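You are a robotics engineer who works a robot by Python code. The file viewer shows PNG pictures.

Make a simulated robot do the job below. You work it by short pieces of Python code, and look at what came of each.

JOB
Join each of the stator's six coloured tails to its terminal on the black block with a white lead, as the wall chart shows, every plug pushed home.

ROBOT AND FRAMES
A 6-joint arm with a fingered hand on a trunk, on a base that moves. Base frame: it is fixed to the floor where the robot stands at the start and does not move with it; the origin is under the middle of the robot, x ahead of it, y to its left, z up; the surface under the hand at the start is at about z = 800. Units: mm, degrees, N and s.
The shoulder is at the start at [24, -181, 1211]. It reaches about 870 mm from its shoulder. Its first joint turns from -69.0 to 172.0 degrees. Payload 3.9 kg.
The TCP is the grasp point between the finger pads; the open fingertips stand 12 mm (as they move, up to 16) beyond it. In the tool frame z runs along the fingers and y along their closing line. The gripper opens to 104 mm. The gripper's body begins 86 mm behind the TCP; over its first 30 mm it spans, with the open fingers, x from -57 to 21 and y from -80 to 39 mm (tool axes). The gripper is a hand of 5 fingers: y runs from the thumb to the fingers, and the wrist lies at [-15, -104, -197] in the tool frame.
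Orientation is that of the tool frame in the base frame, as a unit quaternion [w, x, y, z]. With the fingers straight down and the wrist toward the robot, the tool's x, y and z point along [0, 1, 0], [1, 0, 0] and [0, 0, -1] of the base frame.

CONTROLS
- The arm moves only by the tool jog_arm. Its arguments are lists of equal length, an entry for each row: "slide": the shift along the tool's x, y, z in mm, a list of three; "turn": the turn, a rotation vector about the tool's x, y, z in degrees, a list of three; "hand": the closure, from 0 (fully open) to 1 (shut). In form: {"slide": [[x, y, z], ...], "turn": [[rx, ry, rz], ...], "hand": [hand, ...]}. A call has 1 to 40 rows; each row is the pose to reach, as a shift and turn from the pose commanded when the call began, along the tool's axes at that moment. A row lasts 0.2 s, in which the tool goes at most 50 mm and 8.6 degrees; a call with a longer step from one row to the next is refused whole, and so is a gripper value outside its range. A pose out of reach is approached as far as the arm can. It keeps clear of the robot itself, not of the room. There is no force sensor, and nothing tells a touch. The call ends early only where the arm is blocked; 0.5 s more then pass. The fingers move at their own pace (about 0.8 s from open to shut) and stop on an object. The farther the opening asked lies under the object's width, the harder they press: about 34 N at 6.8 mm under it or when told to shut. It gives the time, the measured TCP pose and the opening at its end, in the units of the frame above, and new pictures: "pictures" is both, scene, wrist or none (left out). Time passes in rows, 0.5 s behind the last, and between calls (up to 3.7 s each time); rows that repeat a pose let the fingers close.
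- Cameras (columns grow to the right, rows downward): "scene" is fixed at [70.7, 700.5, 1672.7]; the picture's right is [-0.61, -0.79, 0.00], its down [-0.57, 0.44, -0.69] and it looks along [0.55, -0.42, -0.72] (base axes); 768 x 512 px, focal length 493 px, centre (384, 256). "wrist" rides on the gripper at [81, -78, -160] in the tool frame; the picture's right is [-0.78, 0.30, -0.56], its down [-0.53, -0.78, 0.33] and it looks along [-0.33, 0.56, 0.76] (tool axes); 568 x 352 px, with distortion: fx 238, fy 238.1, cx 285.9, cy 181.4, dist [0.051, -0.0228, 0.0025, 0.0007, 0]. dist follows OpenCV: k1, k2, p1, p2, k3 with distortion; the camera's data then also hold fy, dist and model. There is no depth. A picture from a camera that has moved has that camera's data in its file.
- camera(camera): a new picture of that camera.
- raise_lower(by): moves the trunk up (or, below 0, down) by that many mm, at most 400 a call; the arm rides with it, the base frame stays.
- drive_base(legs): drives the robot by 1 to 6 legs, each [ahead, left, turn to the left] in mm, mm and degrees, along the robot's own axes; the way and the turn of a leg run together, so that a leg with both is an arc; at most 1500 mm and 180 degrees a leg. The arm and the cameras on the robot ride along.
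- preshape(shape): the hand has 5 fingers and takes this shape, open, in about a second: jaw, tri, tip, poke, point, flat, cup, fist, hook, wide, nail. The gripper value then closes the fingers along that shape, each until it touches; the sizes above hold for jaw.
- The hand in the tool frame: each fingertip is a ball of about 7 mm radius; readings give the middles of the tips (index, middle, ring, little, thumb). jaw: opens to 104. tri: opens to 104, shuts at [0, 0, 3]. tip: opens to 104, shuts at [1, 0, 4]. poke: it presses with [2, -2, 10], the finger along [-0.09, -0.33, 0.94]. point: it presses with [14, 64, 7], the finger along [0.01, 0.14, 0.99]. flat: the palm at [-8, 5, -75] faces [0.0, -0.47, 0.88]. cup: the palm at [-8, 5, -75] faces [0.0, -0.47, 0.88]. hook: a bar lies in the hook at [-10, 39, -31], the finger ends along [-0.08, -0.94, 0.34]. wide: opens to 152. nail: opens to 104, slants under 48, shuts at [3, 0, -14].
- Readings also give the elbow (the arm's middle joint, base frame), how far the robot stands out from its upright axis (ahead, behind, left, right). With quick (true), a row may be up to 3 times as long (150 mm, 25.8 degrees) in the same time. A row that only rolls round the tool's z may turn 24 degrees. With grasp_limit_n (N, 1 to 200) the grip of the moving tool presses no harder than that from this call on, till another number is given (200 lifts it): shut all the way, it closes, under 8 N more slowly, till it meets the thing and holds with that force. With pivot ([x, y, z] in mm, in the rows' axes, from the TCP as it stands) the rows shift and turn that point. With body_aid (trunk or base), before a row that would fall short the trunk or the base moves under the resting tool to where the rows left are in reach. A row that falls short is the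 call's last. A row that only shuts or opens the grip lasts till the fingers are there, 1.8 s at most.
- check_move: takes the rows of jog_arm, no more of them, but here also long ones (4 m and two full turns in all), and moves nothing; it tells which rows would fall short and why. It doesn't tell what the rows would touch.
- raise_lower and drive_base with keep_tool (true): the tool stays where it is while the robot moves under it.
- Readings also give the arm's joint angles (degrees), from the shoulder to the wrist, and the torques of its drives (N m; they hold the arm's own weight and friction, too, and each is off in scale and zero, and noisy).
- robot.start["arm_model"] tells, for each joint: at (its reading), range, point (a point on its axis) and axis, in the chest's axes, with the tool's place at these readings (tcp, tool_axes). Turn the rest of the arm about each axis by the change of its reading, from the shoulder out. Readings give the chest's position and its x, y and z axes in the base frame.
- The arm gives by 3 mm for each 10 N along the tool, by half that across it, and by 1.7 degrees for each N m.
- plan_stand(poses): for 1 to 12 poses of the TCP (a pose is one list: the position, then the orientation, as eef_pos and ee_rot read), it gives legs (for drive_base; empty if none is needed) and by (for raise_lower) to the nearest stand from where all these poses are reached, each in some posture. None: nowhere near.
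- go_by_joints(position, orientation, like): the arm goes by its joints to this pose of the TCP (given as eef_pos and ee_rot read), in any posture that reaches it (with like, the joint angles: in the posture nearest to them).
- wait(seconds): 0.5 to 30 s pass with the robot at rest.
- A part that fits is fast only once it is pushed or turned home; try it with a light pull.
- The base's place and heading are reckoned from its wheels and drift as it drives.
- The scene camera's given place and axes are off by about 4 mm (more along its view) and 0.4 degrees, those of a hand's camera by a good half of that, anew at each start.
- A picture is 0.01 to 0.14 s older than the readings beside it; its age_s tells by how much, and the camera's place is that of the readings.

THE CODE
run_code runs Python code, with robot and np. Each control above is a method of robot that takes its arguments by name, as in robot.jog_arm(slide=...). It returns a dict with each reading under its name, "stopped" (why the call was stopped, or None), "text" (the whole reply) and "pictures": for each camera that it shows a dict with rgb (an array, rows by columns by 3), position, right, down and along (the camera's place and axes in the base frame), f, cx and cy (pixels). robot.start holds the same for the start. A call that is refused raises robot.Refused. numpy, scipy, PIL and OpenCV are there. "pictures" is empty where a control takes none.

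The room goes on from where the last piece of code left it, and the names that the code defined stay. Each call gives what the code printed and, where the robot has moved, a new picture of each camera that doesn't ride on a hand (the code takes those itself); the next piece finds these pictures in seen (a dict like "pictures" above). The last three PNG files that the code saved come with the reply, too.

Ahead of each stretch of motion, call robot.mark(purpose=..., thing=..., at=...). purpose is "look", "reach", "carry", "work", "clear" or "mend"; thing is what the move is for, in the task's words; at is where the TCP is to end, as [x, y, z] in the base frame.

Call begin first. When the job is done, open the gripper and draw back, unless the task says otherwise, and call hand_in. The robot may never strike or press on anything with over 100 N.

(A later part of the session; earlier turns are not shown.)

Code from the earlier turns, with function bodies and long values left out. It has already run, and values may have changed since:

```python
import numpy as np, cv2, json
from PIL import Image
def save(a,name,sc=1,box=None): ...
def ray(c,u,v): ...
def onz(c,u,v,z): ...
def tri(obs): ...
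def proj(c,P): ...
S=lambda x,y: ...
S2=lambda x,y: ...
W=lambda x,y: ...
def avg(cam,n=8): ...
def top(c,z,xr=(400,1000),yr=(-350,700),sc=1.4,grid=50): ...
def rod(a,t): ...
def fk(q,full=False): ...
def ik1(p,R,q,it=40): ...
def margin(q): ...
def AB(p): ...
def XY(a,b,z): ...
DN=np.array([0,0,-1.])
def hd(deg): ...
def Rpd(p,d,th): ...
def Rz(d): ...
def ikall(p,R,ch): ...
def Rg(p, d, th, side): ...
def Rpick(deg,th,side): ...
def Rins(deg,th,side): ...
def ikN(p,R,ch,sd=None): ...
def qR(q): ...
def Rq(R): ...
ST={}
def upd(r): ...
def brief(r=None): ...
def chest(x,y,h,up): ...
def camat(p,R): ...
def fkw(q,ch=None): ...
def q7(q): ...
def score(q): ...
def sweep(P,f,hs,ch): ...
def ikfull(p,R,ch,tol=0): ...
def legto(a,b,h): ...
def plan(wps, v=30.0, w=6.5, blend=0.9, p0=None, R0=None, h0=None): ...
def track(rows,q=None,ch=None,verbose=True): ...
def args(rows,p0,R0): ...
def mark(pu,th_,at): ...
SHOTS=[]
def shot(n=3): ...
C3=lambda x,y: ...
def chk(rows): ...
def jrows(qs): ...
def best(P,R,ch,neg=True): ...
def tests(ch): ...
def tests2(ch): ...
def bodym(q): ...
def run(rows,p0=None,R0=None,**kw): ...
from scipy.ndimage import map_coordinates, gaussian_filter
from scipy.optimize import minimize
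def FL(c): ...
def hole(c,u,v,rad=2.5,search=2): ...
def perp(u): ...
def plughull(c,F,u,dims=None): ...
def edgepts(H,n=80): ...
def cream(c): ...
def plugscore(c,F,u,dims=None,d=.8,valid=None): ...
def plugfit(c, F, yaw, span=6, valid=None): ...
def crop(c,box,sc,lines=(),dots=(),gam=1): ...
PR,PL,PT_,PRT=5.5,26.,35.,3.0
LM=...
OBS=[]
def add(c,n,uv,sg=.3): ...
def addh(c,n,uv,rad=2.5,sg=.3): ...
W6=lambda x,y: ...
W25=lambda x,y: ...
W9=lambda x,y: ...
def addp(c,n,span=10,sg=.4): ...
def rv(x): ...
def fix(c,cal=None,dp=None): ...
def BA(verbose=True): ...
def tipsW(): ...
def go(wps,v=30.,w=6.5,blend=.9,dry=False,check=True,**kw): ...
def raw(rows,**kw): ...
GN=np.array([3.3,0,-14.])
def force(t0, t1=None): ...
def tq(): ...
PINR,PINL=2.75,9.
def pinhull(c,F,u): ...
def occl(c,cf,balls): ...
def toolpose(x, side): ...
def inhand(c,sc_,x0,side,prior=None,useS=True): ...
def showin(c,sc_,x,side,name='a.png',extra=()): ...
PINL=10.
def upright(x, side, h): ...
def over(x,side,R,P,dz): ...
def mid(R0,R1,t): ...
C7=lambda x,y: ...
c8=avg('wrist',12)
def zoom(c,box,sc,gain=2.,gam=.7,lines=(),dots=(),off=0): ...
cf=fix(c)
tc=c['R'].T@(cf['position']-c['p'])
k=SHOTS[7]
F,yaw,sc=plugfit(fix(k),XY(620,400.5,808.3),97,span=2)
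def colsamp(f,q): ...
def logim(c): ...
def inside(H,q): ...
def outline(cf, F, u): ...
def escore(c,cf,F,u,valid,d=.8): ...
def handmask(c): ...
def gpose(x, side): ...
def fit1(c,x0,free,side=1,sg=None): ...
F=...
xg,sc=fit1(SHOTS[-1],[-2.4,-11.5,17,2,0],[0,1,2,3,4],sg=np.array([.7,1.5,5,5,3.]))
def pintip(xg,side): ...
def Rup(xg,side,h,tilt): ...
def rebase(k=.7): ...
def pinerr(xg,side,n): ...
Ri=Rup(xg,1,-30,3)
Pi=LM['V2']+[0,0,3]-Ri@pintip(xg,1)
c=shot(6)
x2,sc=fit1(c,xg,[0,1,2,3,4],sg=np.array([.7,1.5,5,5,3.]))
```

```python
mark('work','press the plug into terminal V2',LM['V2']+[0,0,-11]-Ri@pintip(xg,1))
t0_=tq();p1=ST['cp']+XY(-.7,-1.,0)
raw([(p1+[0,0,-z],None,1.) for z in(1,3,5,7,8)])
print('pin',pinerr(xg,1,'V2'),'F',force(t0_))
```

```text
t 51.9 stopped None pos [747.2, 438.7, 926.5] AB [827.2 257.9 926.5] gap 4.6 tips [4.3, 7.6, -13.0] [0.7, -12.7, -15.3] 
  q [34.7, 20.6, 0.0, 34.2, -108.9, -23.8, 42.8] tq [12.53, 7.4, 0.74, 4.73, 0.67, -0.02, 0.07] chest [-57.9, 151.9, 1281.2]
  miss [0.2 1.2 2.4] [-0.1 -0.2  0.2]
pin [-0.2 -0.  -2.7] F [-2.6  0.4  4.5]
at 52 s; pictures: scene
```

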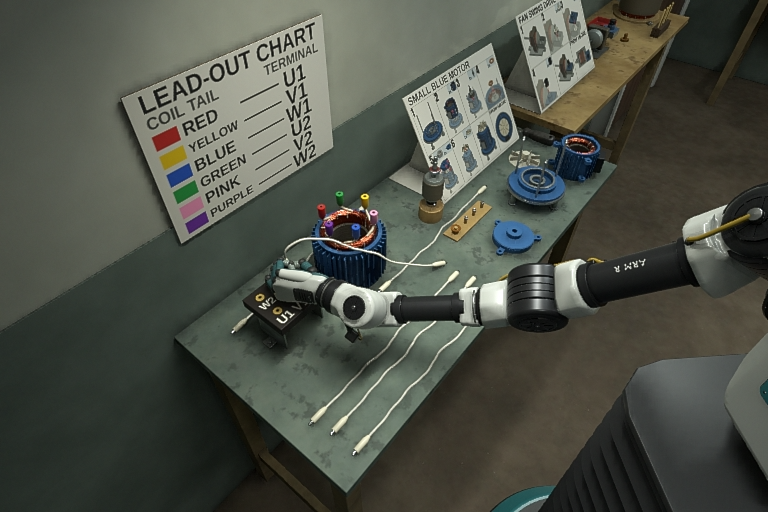

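```python
c=shot(8);s3=avg('scene',6)
save(np.hstack([zoom(SHOTS[-2],(270,190,340,270),10,1.6,.7),zoom(c,(270,190,340,270),10,1.6,.7)]),'a.png')
F,u=toolpose(gpose(xg,1),1);sf=fix(s3)
save(zoom(s3,(245,235,335,325),12,1.2,.7,[plughull(sf,ST['R']@F+ST['p'],ST['R']@u)]),'b.png')
```

```text
at 52 s; pictures: a.png, b.png
```

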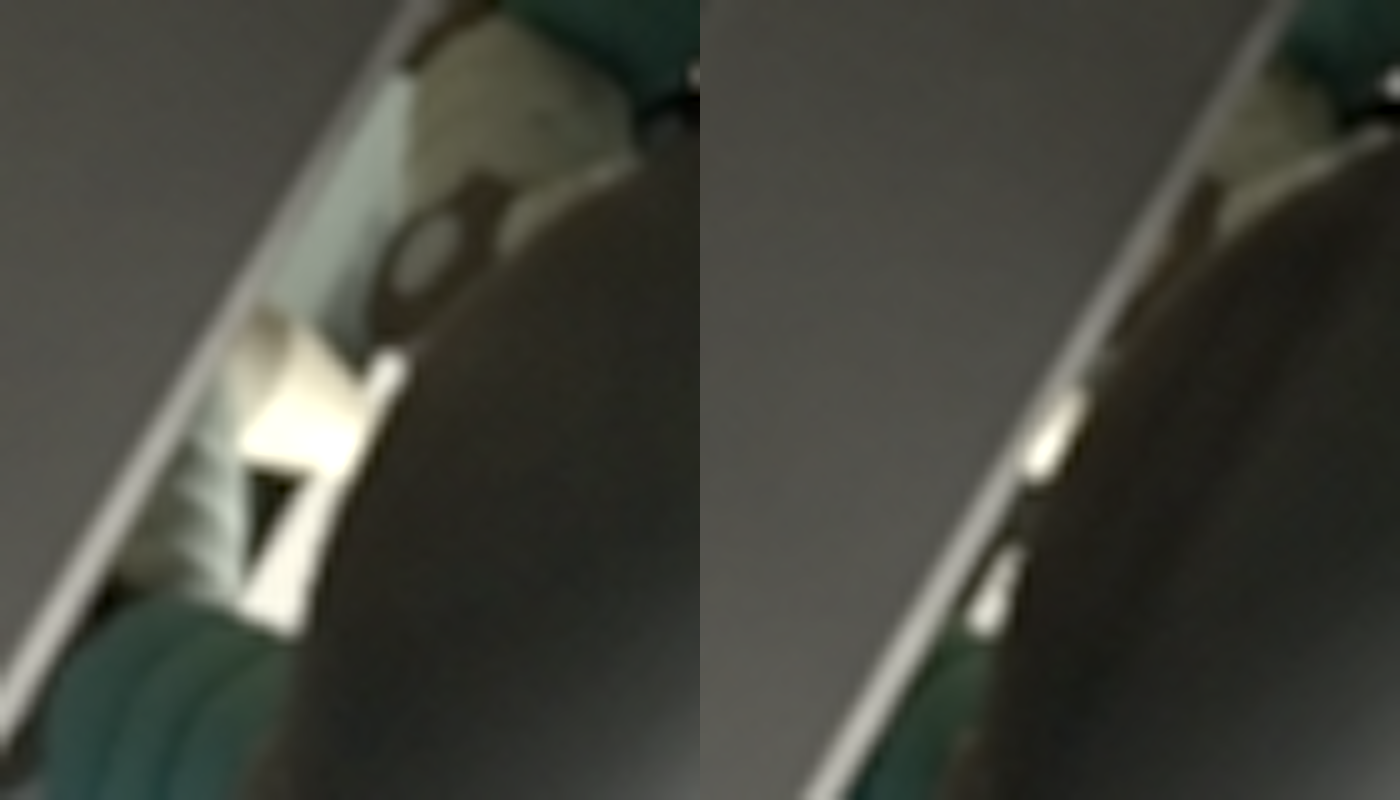

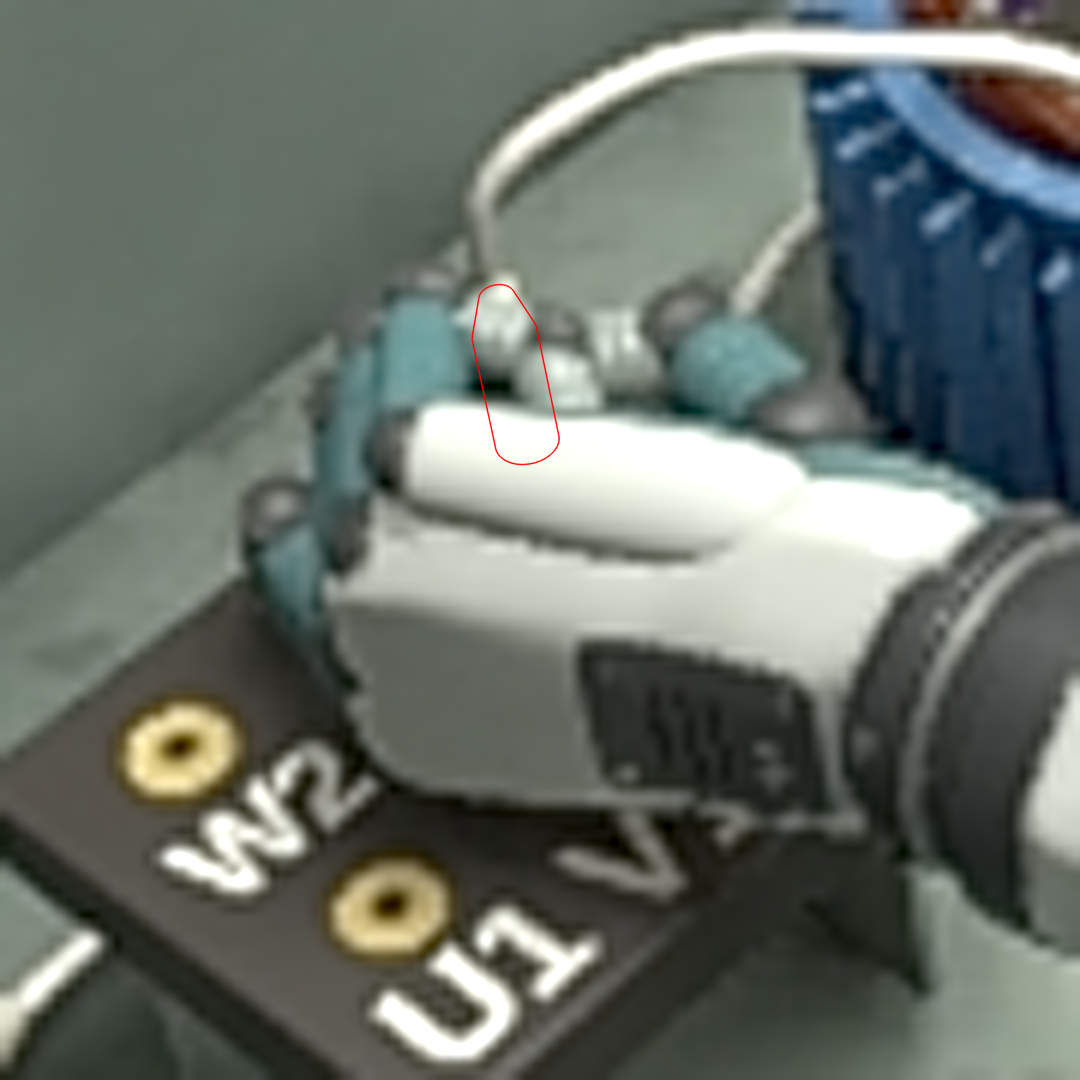

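```python
p1=ST['cp'].copy()
raw([(p1+[0,0,-z],None,1.) for z in(1.5,3)])
print('pin',pinerr(xg,1,'V2'),'F',force(t0_))
```

```text
t 52.9 stopped None pos [747.4, 438.9, 925.3] AB [827.4 258.1 925.3] gap 4.6 tips [4.3, 7.6, -13.0] [0.7, -12.7, -15.3] 
  q [34.9, 20.7, 0.0, 33.6, -110.3, -23.9, 44.2] tq [9.58, 6.44, 0.55, 3.1, 0.79, 0.4, 0.27] chest [-59.4, 152.6, 1281.8]
  miss [0.4 1.4 4.2] [-0.  -0.4  0.1]
pin [ 0.2  0.2 -3.9] F [-0.2  1.1  7.6]
at 53 s; pictures: scene
```

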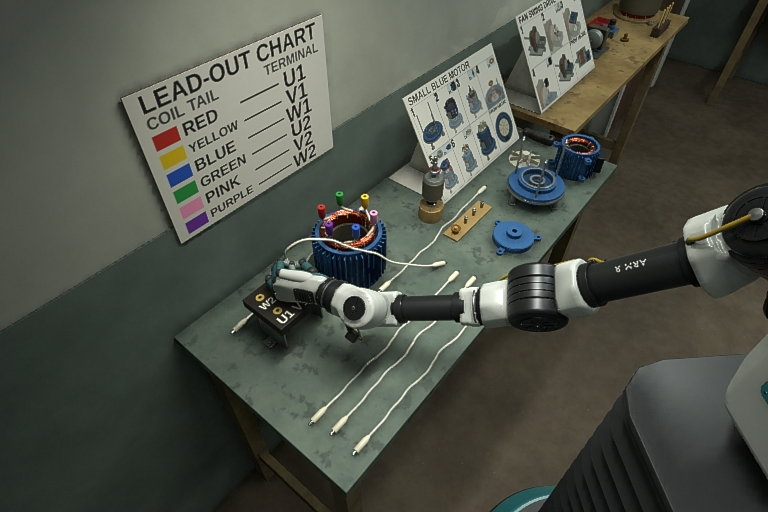

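```python
p1=ST['cp'].copy()
raw([(p1+XY(a,0,z),None,1.) for a,z in((0,4),(-.5,8),(-2.7,9),(-2.7,7),(-2.7,4.5),(-2.7,2.5))])
print('pin',pinerr(xg,1,'V2'),'F',force(t0_))
```

```text
t 54.7 stopped None pos [744.8, 437.6, 926.1] AB [824.6 257.4 926.1] gap 4.6 tips [4.3, 7.6, -13.0] [3.5, -12.8, -14.8] 
  q [34.0, 20.5, 0.0, 35.2, -108.0, -23.9, 41.9] tq [12.75, 7.61, 0.68, 5.15, 0.51, -0.09, 0.14] chest [-58.4, 151.2, 1280.8]
  miss [0.4 0.7 2.5] [-0.2 -0.2  0.3]
pin [-2.8 -0.6 -3.1] F [-2.1  0.2  3.7]
at 55 s; pictures: scene
```

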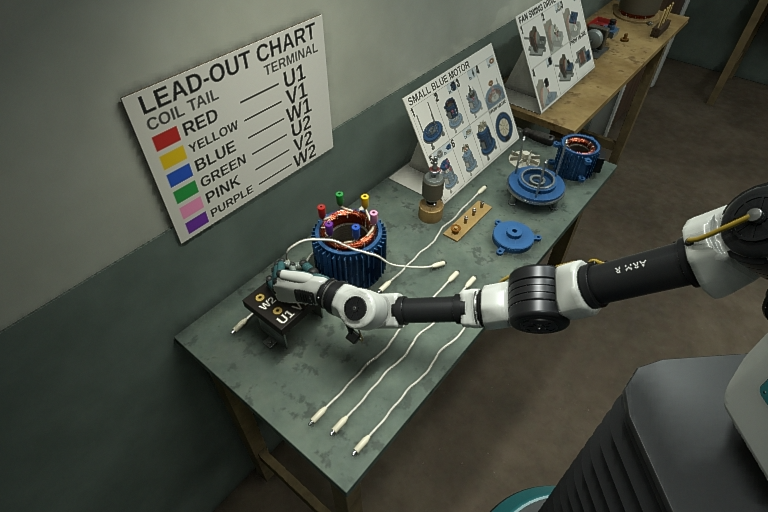

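```python
p1=ST['cp'].copy()
raw([(p1+[0,0,-z],None,1.) for z in(1.5,3.5)],grasp_limit_n=16)
print('pin',pinerr(xg,1,'V2'),'F',force(t0_))
```

```text
t 55.4 stopped None pos [744.9, 438.4, 923.0] AB [824.9 258.2 923. ] gap 3.8 tips [3.2, 6.6, -13.1] [3.5, -12.8, -14.8] 
  q [34.5, 20.5, 0.0, 34.0, -109.8, -24.0, 43.7] tq [12.48, 7.5, 0.55, 4.4, 0.67, 0.06, 0.16] chest [-57.6, 152.2, 1282.3]
  miss [0.5 1.5 2.9] [-0.1 -0.2  0.2]
pin [-2.5  0.2 -6.2] F [-3.5  0.3  5.1]
at 55 s; pictures: scene
```

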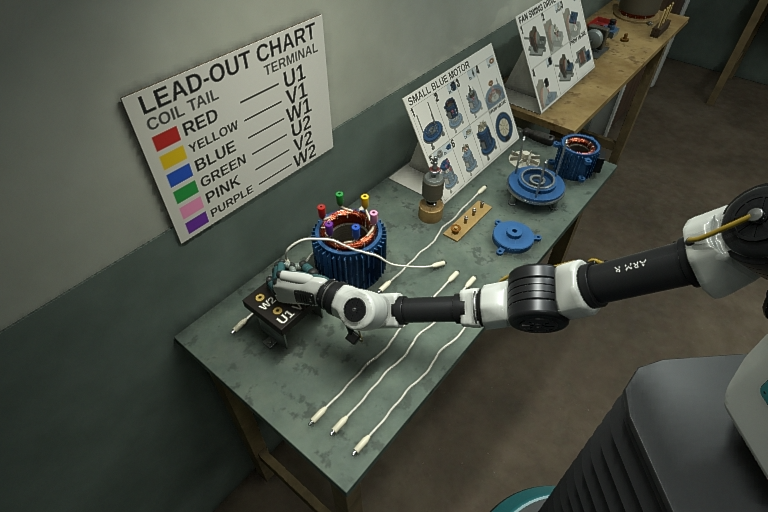

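```python
p1=ST['cp']+XY(-.5,0,0)
raw([(p1+[0,0,-z],None,1.) for z in(2,4,6)])
print('pin',pinerr(xg,1,'V2'),'F',force(t0_))
s4=avg('scene',6);F,u=toolpose(gpose(xg,1),1);sf=fix(s4)
save(np.hstack([zoom(s3,(265,235,320,300),12,1.,.8),zoom(s4,(265,235,320,300),12,1.,.8,[plughull(sf,ST['R']@F+ST['p'],ST['R']@u)])]),'b.png')
```

```text
t 56.3 stopped None pos [744.8, 439.9, 919.8] AB [825.1 259.6 919.8] gap 3.7 tips [3.9, 7.7, -12.7] [1.9, -12.7, -15.0] 
  q [35.1, 20.6, 0.0, 32.3, -112.6, -24.3, 46.8] tq [8.73, 6.36, 0.77, 1.79, 0.91, 0.65, 0.33] chest [-59.6, 150.9, 1282.0]
  miss [0.9 3.1 5.7] [ 0.1 -0.3  0.2]
pin [-2.2  1.8 -9.4] F [-1.3  1.6  9.7]
at 56 s; pictures: scene, b.png
```

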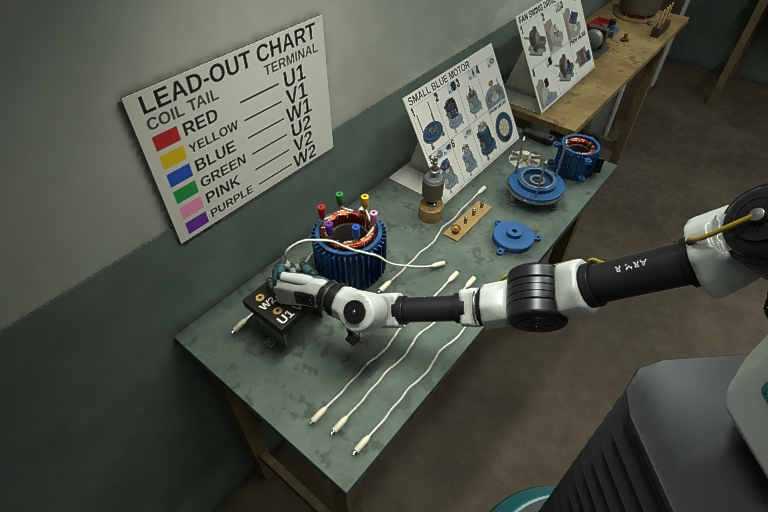

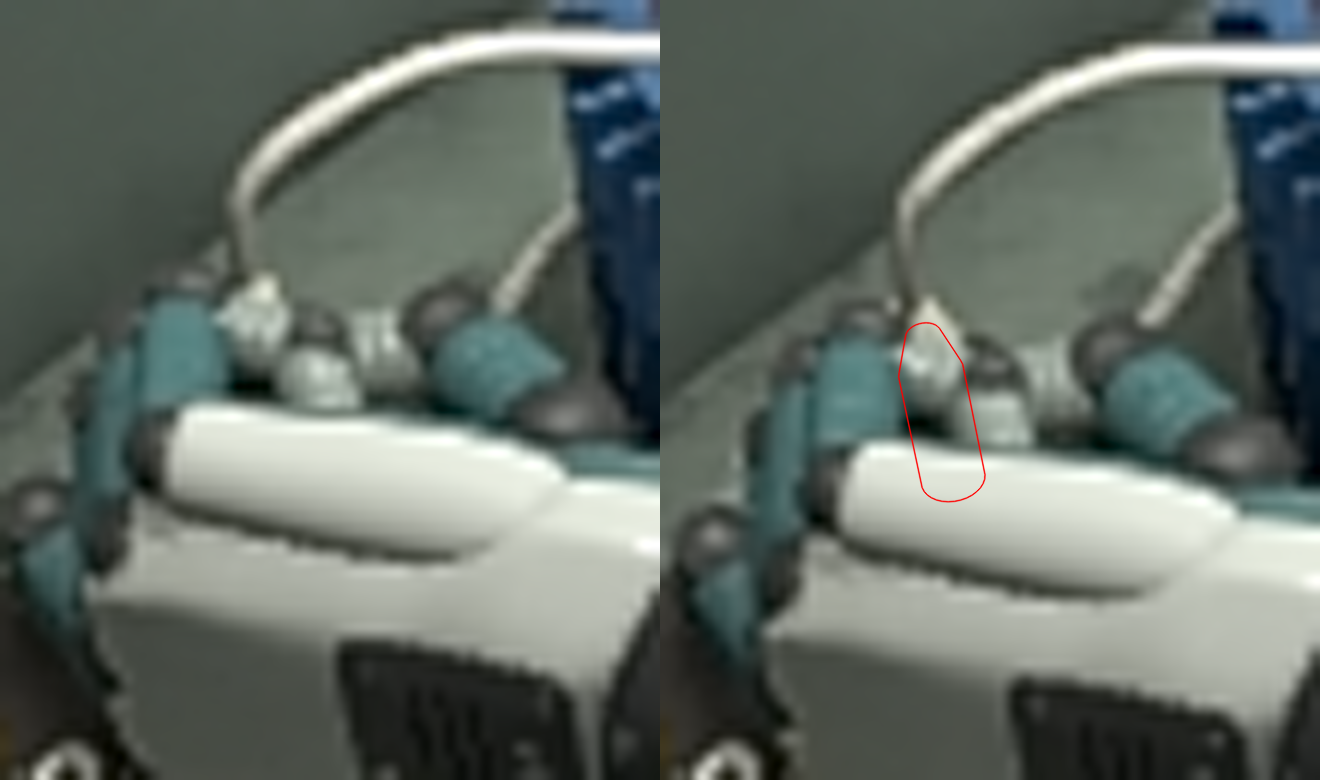

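```python
p1=ST['cp'].copy()
raw([(p1+[0,0,-z],None,1.) for z in(2,4,5.5)],grasp_limit_n=22)
print('pin',pinerr(xg,1,'V2'),'F',force(t0_))
s5=avg('scene',6);F,u=toolpose(gpose(xg,1),1);sf=fix(s5)
save(np.hstack([zoom(s4,(265,235,320,300),12,1.,.8),zoom(s5,(265,235,320,300),12,1.,.8,[plughull(sf,LM['V2']-[0,0,.7],DN)])]),'b.png')
```

```text
t 57.3 stopped None pos [744.9, 438.2, 915.4] AB [824.8 258.  915.4] gap 3.7 tips [3.9, 7.7, -12.7] [1.1, -12.1, -14.7] 
  q [35.6, 20.7, 0.0, 30.8, -115.0, -24.6, 49.4] tq [7.59, 6.5, 0.64, 2.09, 1.03, 0.57, 0.35] chest [-59.5, 151.1, 1281.9]
  miss [1.  1.4 6.8] [ 0.1 -0.3  0.2]
pin [ -2.5   0.1 -13.8] F [1.2 2.8 9.4]
at 57 s; pictures: scene, b.png
```

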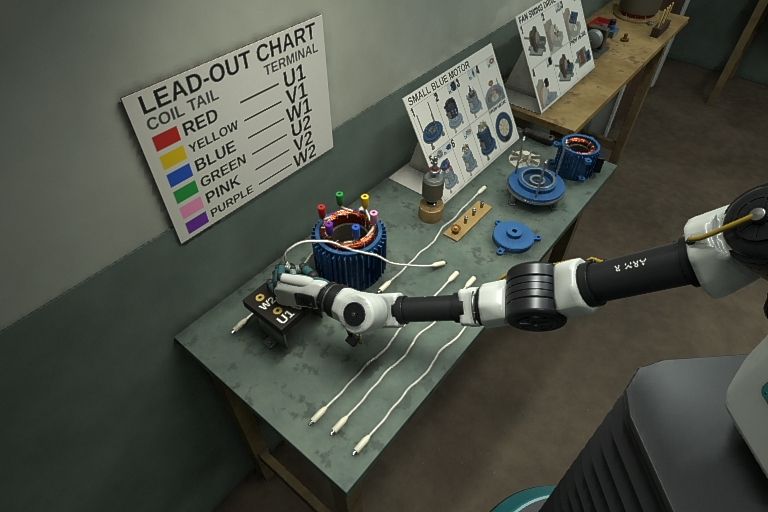

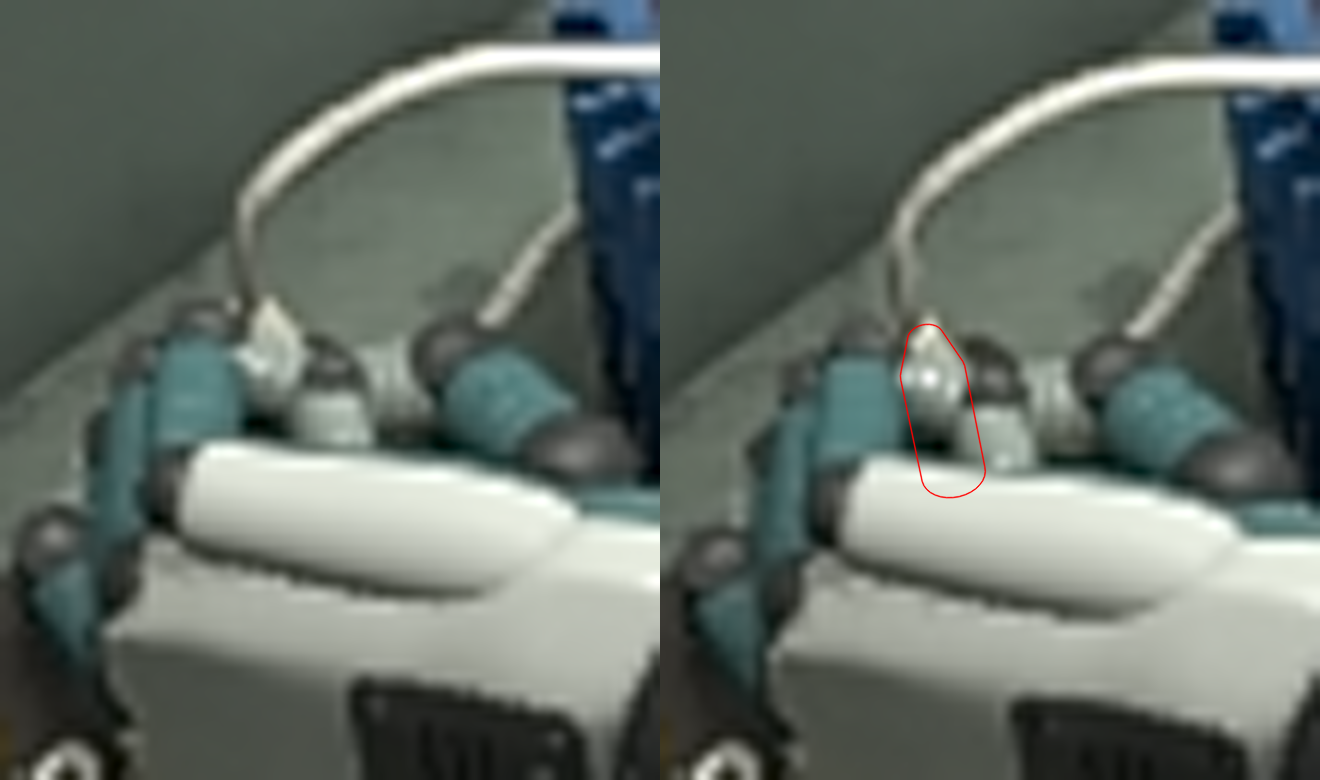

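```python
p1=ST['cp'].copy()
raw([(p1+[0,0,-z],None,1.) for z in(2,4)])
print('pin',pinerr(xg,1,'V2'),'F',force(t0_))
s6=avg('scene',6);sf=fix(s6)
save(np.hstack([zoom(s5,(265,235,320,300),12,1.,.8),zoom(s6,(265,235,320,300),12,1.,.8)]),'b.png')
```

```text
t 58.0 stopped None pos [744.6, 438.1, 915.1] AB [824.5 257.9 915.1] gap 3.7 tips [3.9, 7.7, -12.7] [1.5, -12.2, -16.2] 
  q [36.0, 20.7, 0.0, 30.0, -116.3, -24.9, 50.8] tq [5.66, 5.04, 0.6, 0.43, 1.26, 1.17, 0.35] chest [-60.3, 151.6, 1282.2]
  miss [ 0.7  1.3 10.5] [ 0.3 -0.6 -0. ]
pin [ -2.6   0.2 -14.2] F [ 1.7  2.7 12.7]
at 58 s; pictures: scene, b.png
```

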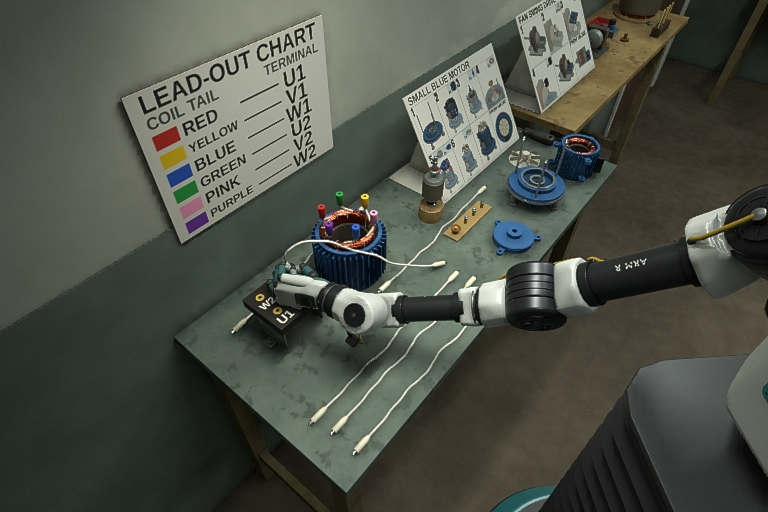

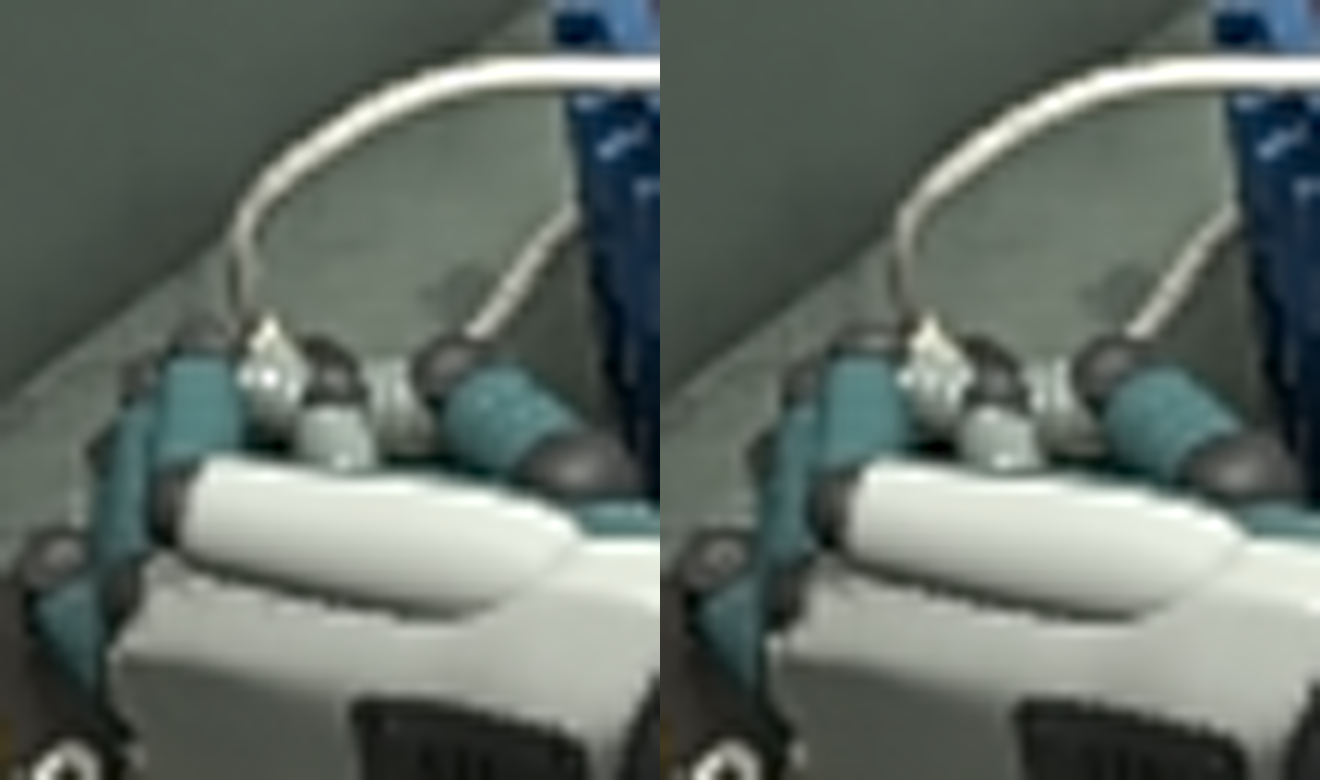

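```python
mark('work','light pull on the plug in V2',ST['p']+[0,0,4])
p1=ST['cp'].copy()
raw([(p1+[0,0,z],None,1.) for z in(5,10,14,16.5)])
print('pin',pinerr(xg,1,'V2'),'F',force(t0_))
s7=avg('scene',6);sf=fix(s7)
save(np.hstack([zoom(s6,(265,235,320,300),12,1.,.8),zoom(s7,(265,235,320,300),12,1.,.8)]),'b.png')
```

```text
t 59.2 stopped None pos [746.0, 437.6, 917.6] AB [825.8 257.1 917.6] gap 3.7 tips [3.7, 7.6, -12.9] [3.6, -13.3, -15.3] 
  q [34.2, 20.5, 0.0, 33.9, -109.8, -23.9, 43.9] tq [18.22, 10.16, 0.98, 9.13, 0.06, -1.68, -0.22] chest [-56.1, 152.4, 1280.4]
  miss [ 2.1  0.8 -3.5] [-0.3  0.3  0.3]
pin [ -1.9  -0.9 -11.5] F [-0.   1.5 -5.9]
at 59 s; pictures: scene, b.png
```

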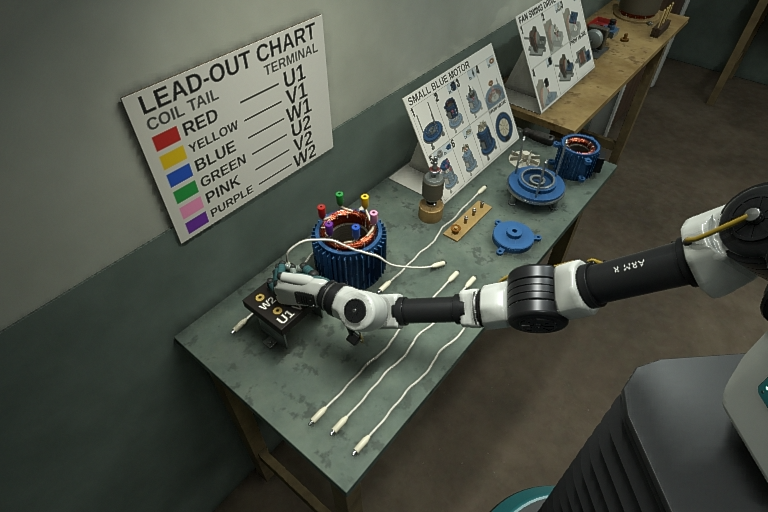

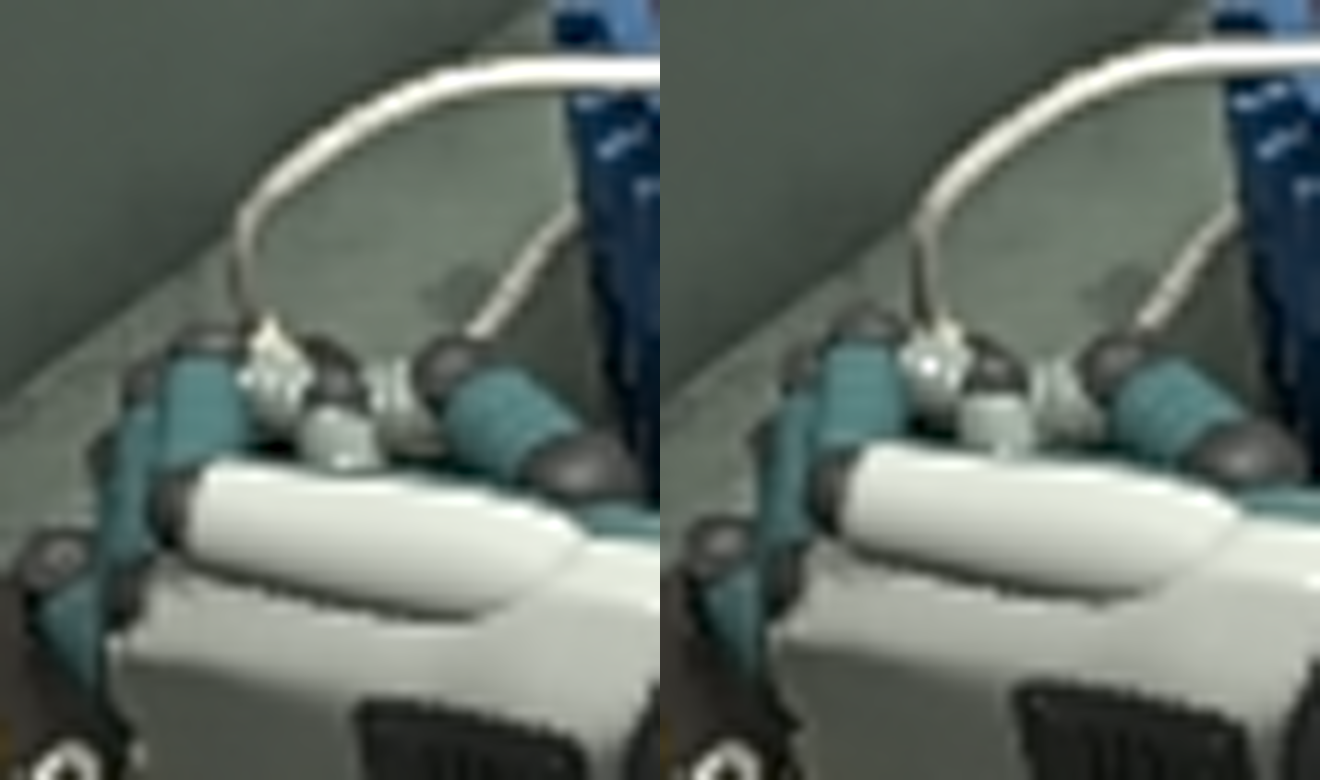

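```python
def fmtq(b): return (b[0],None if b[1] is None else np.round(b[1]).astype(int).tolist())
for n,P in[('L3',(585,417)),('L2',(544,406)),('L1',(489,408))]:
    print(n,[fmtq(best(XY(*P,808)-Rpick(90,t,1)@GN,Rpick(90,t,1),ST['ch'])) for t in(0,15,22,28)])
p1=ST['cp']+[0,0,-4.5];Ri=ST['cR'];h_=hd(-30)
mark('clear','plug in V2',p1-60*h_+[0,0,70])
raw([(p1,None,1.),(p1,None,.76),(p1,None,.76)])
Rr=Rins(-45,28,1)
go([(p1-30*h_+[0,0,8],None,.76,15),(XY(745,305,985),Rr,.76)],v=22,w=5)
c=shot(6);s3=avg('scene',4);cf=fix(c);sf=fix(s3);F=LM['V2']-[0,0,.7]
save(c['rgb'],'a.png',2)
m=proj(cf,F+[0,0,15])[0].astype(int)
save(np.hstack([zoom(c,(m[0]-35,m[1]-35,m[0]+35,m[1]+35),10,1.5,.8,[plughull(cf,F,DN)]),zoom(s3,(265,240,315,290),14,1.,.8,[plughull(sf,F,DN)])]),'b.png')
```

```text
L3 [(9, [29, -6, 59, -35, -63, 55]), (9, [23, -3, 69, -23, -56, 56]), (10, [20, -2, 72, -17, -51, 57]), (11, [18, 0, 74, -12, -47, 58])]
L2 [(0, [22, -10, 70, -38, -67, 53]), (1, [16, -7, 79, -26, -59, 55]), (1, [13, -5, 81, -20, -54, 57]), (2, [11, -3, 83, -15, -49, 58])]
L1 [(-12, [15, -16, 77, -44, -68, 53]), (-11, [9, -13, 86, -32, -59, 54]), (-11, [7, -12, 89, -26, -55, 56]), (-10, [5, -10, 90, -21, -50, 57])]
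t 60.8 stopped None pos [745.7, 438.5, 917.0] AB [825.7 258.1 917. ] gap 25.8 tips [2.5, 20.2, -13.2] [3.1, -20.5, -15.2] 
  q [34.7, 20.6, 0.0, 32.9, -111.8, -24.2, 45.9] tq [13.82, 7.07, 0.65, 6.63, 0.42, -0.66, -0.02] chest [-56.1, 151.5, 1282.0]
  miss [1.8 1.7 0.4] [-0.3 -0.1  0.1]
rows 11 err 0 maxstep 12.8 margin [ 95.8  28.5  30.5  52.1  60.7 125.8] min|q6| 24.0 minq4 33.0 end [ 35.3   5.5  63.5 -50.8 -54.3 -10.9]
t 63.4 stopped None pos [656.7, 465.1, 984.6] AB [745.  304.2 984.6] gap 25.4 tips [2.5, 20.2, -13.2] [3.1, -20.5, -15.2] 
  q [35.0, 5.7, 0.0, 64.6, -50.4, -54.5, -11.5] tq [15.5, 3.31, 0.86, 6.87, -1.04, 0.61, 0.01] chest [-58.0, 153.0, 1281.3]
  miss [ 0.2 -0.8 -0.4] [-0.  -0.1  0.1]
at 63 s; pictures: scene, a.png, b.png
```

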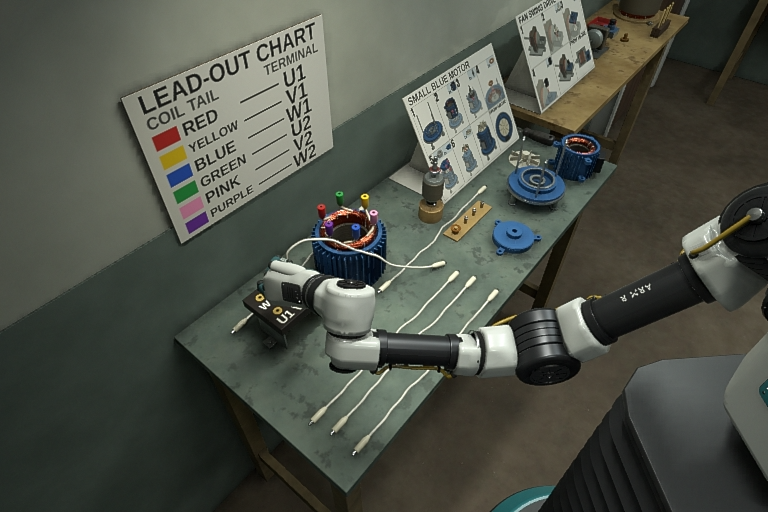

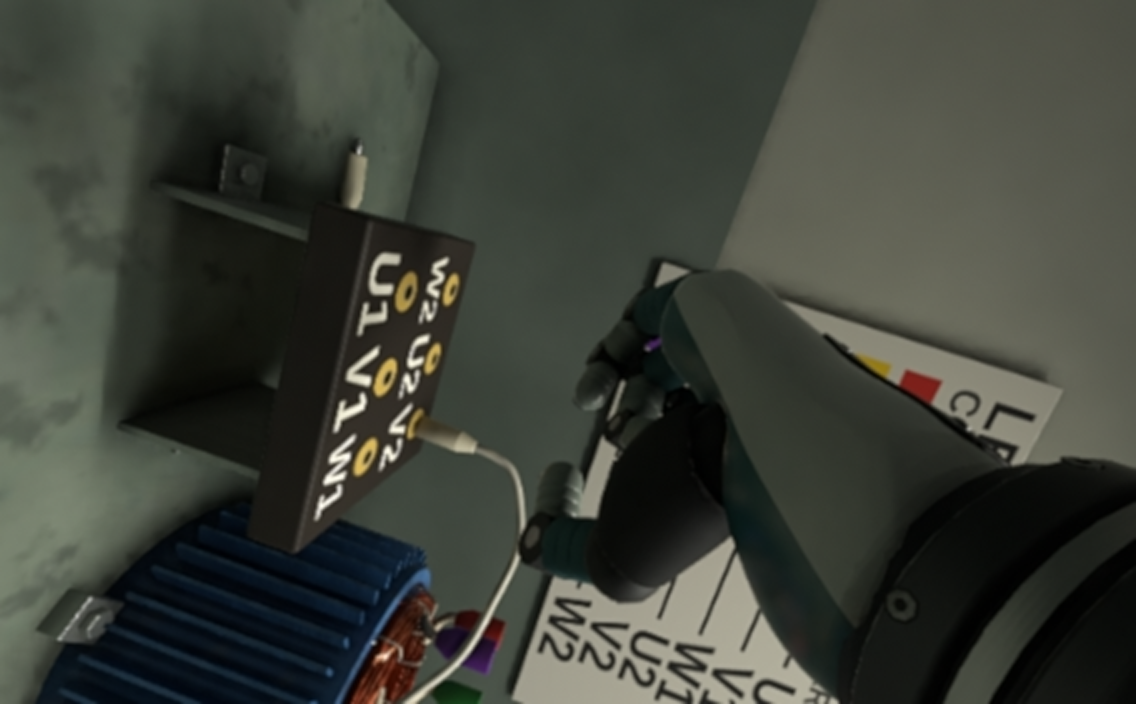

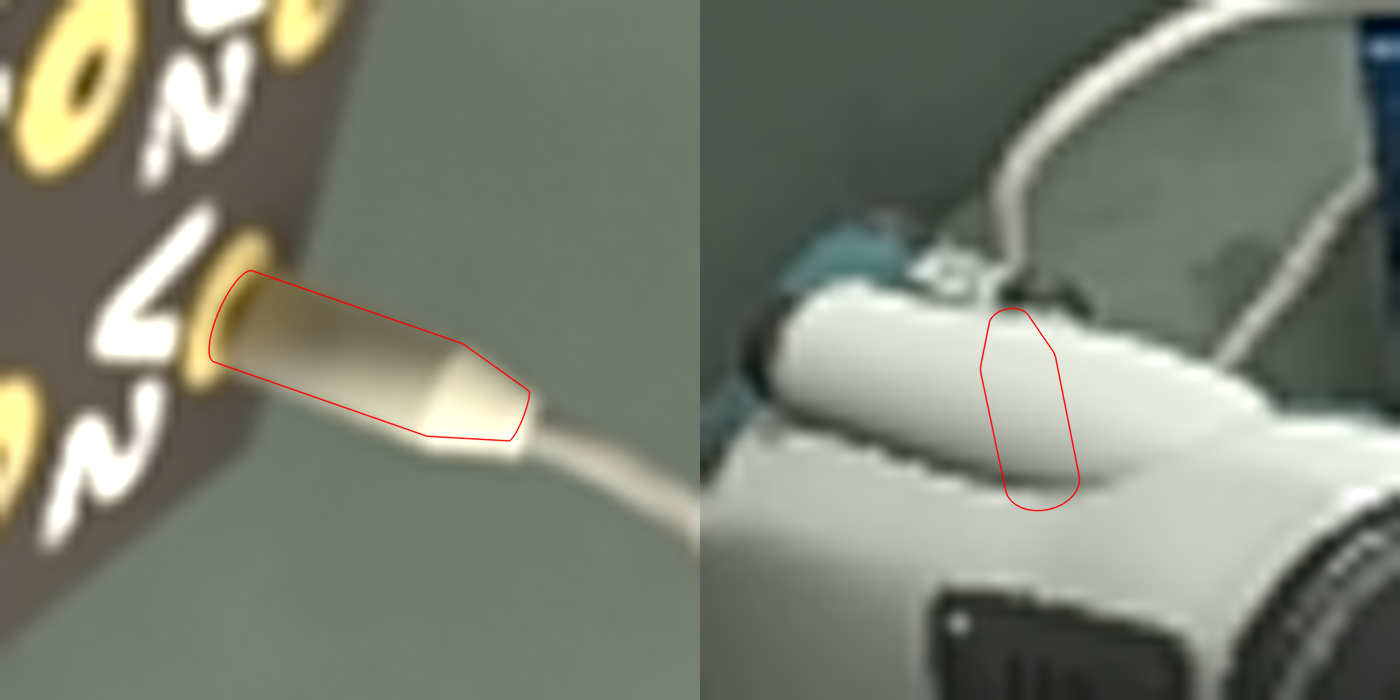

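```python
c=SHOTS[-1];cf=fix(c)
for n in['W2','U2','U1','V1','W1']:addh(c,n,proj(cf,LM[n])[0],2.5,.4)
BA()
cf=fix(c,dp=c['dp'])
def seatfit(c,cf,n,valid=None):
    valid=np.ones(c['rgb'].shape[:2],np.float32) if valid is None else valid
    v=LM[n]-cf['position'];sd=np.cross(v,[0,0,1]);sd/=np.linalg.norm(sd)
    def P(x):u=DN+sd*np.radians(x[2]);return LM[n]+[0,0,x[0]]+sd*x[1],u/np.linalg.norm(u)
    def f(x):
        F,u=P(x);p,nn=edgepts(plughull(cf,F,u),120);L=logim(c);e=np.linalg.norm(colsamp(L,p-.8*nn)-colsamp(L,p+.8*nn),axis=1)
        k=np.linalg.norm(p-proj(cf,F)[0],axis=1)>8*cf['f']/np.linalg.norm(v)
        return -(e*map_coordinates(valid,[p[:,1],p[:,0]],order=1))[k].mean()
    x=minimize(f,[0,0,0],method='Nelder-Mead',options=dict(initial_simplex=np.vstack([np.zeros(3),np.diag([1,.5,2.])]))).x;print(n,'face above disc',np.round(x[0],2),'side',np.round(x[1],2),'tilt',np.round(x[2],1));return P(x)
F,u=seatfit(c,cf,'V2');m=proj(cf,F+[0,0,15])[0].astype(int)
F6,y6,sc=plugfit(cf,LM['L6']+16*hd(95),95,span=4);print(AB(F6),y6,sc)
save(np.hstack([zoom(c,(m[0]-25,m[1]-25,m[0]+25,m[1]+25),15,1.5,.9,[plughull(cf,F,u)]),zoom(c,(155,62,205,112),15,1.5,.9,[plughull(cf,F6,hd(y6)),pinhull(cf,F6,hd(y6))])]),'b.png')
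```

```text
W2 [226.0, 144.65] [-0.1 -0.9]
U2 [220.29, 181.46] [3.2 1.6]
U1 [203.85, 145.81] [-0.4 -1.3]
V1 [193.33, 188.48] [-0.5 -1. ]
W1 [183.26, 228.22] [-0.7 -0.9]
he [1.41, -0.25, -1.71, -0.4, -0.05, -0.22] [0.47, 0.76, 0.85, 0.09, 0.09, 0.1] sc [-0.75, 0.73, 0.34, -0.17, 0.19, -0.04] {0: [2.61, 1.61, -0.12], 1: [2.11, -0.3, -0.09], 2: [3.45, 0.12, -0.12]}
 cam scene None rms 0.09 worst L5 0.35 [0.0, 0.0, -0.0, -0.0, 0.0, -0.0]
 cam 0 None rms 0.15 worst L5 0.64 [0.01, 0.0, 0.02, 0.0, -0.01, -0.0]
 cam 1 None rms 0.08 worst L5 0.2 [-0.03, 0.04, -0.03, 0.03, 0.03, 0.0]
 cam 1 None rms 0.08 worst L1 0.17 [0.04, -0.04, 0.05, -0.0, -0.01, -0.01]
 cam 3 2 rms 0.08 worst L3 0.17 [-0.24, -0.18, -0.06, -0.03, 0.05, -0.02]
 cam 2 0 rms 0.06 worst L3 0.08 [0.01, 0.0, -0.0, 0.0, -0.0, 0.0]
 cam None 3 rms 0.07 worst L4 0.12 [0.22, 0.17, 0.05, 0.0, -0.03, 0.02]
 cam None 10 rms 0.27 worst U1 0.58 [-0.11, 0.19, -0.18, -0.02, 0.01, 0.02]
 cam None 14 rms 1.3 worst U2 3.36 [0.11, -0.18, 0.15, -0.02, -0.02, -0.02]
   L1 [488.8 408.  808. ] [1.  1.1 0.9]
   L2 [544.  406.5 808. ] [0.8 0.9 0.9]
   L3 [584.9 416.9 807.9] [0.8 0.9 0.9]
   L4 [622.4 384.5 808. ] [0.8 0.8 0.9]
   L5 [690.3  97.5 808.1] [1.1 1.1 0.9]
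   L6 [860.4 379.4 808. ] [1.5 1.1 1. ]
   R1 [485.5 -34.9 807.9] [1.5 1.3 1. ]
   R2 [546.  -36.9 807.9] [1.5 1.2 1. ]
   R3 [586.  -26.4 808. ] [1.4 1.2 0.9]
   R4 [636.9 -58.7 808. ] [1.5 1.2 1. ]
   R5 [ 705.  -343.5  808. ] [2.4 2.4 1. ]
   U1 [763.1 342.2 900.4] [0.8 0.7 0.4]
   U2 [815.2 302.4 900.4] [0.8 0.7 0.5]
   V1 [763.3 302.2 900.3] [0.8 0.7 0.5]
   V2 [815.4 262.4 900.3] [0.8 0.7 0.5]
   W1 [763.4 262.2 900.3] [0.8 0.7 0.5]
   W2 [815.1 342.4 900.4] [0.8 0.7 0.5]
   blue [742.6 130.8 985.1] [1.  0.9 0.7]
   green [841.1  74.1 985.1] [1.1 1.  0.7]
   pink [742.7  74.  985.1] [1.1 0.9 0.7]
   purple [791.9 159.4 985.1] [1.  0.9 0.7]
   red [841.1 131.  985.1] [1.1 0.9 0.7]
   yellow [791.9  45.6 985.1] [1.2 1.  0.7]
V2 face above disc 1.51 side 0.85 tilt -2.1
[855.8 399.7 808. ] 98.3505854857053 34.791325
at 63 s; pictures: b.png
```

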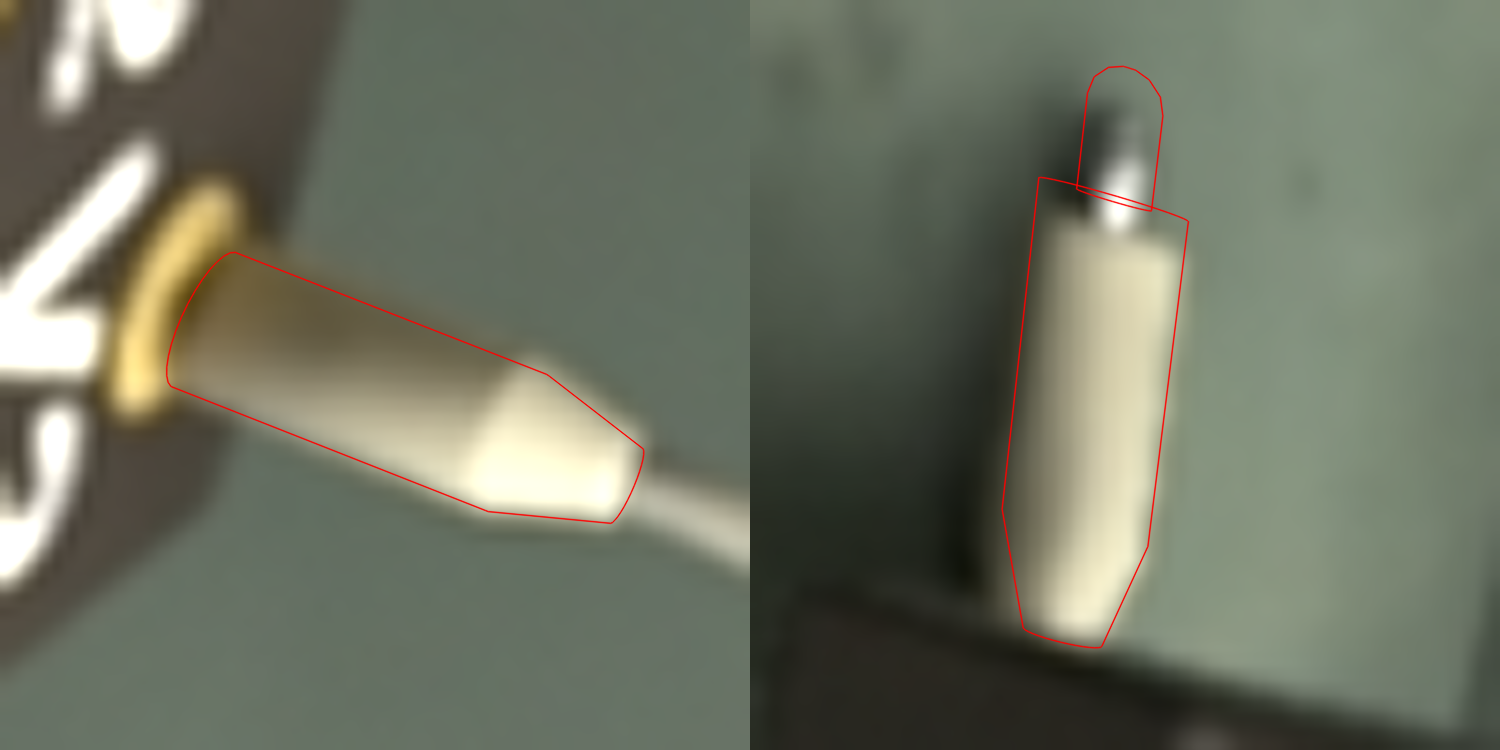

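```python
OBS[:]=[o for o in OBS if not(o[0] is SHOTS[14] and o[1]=='U2')];BA(False)
def prof(c,cf,F,u,ts,surf=True,w=(-1.5,0,1.5)):
    v=F-cf['position'];v/=np.linalg.norm(v);n=np.cross(u,v);n/=np.linalg.norm(n);m=-(v-u*(u@v));m/=np.linalg.norm(m)
    rad=np.interp(ts,[0,PL,PT_],[PR,PR,PRT]);L=(FL(c)/255)**2.2
    return np.mean([np.stack([map_coordinates(L[...,i],proj(cf,F-u*ts[:,None]+m*rad[:,None]+k*n).T[::-1],order=3) for i in range(3)],1) for k in w],0)
ts=np.arange(-8,42,.1)
import PIL.ImageDraw as ID
def plot(curves,name,xr):
    im=Image.new('RGB',(1300,260*len(curves)),'white');d=ID.Draw(im)
    for j,(x,Y) in enumerate(curves):
        for t in range(int(xr[0]),int(xr[1])+1):
            X=(t-xr[0])/(xr[1]-xr[0])*1300;d.line([X,260*j,X,260*j+255],fill=(200,200,200) if t%5 else (120,120,120))
            if t%5==0:d.text((X+2,260*j),str(t),fill='black')
        for y,col in zip(Y.T,('red','green','blue')):d.line([((a-xr[0])/(xr[1]-xr[0])*1300,260*j+250-235*b/Y.max()) for a,b in zip(x,y)],fill=col)
    im.save(name)
cur=[]
k=SHOTS[3];kf=fix(k,dp=k['dp'])
for n in('L3',):
    F,yaw,sc=plugfit(kf,LM[n]+16*hd(90),90,span=2);cur.append((ts,prof(k,kf,F,hd(yaw),ts)))
c=SHOTS[14];cf=fix(c,dp=c['dp']);F,u=seatfit(c,cf,'V2');F=F+u*(F[2]-LM['V2'][2])
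cur.append((ts,prof(c,cf,F,u,ts)));cur.append((ts,prof(c,cf,LM['U2'],DN,ts)))
k=SHOTS[11];F,u=toolpose(gpose(xg,1),1);cur.append((ts,prof(k,fix(k),k['R']@F+k['p'],k['R']@u,ts,w=(0,1.5))))
plot(cur,'a.png',(-8,42))
```

```text
V2 face above disc 1.6 side 0.92 tilt -2.3
at 63 s; pictures: a.png
```

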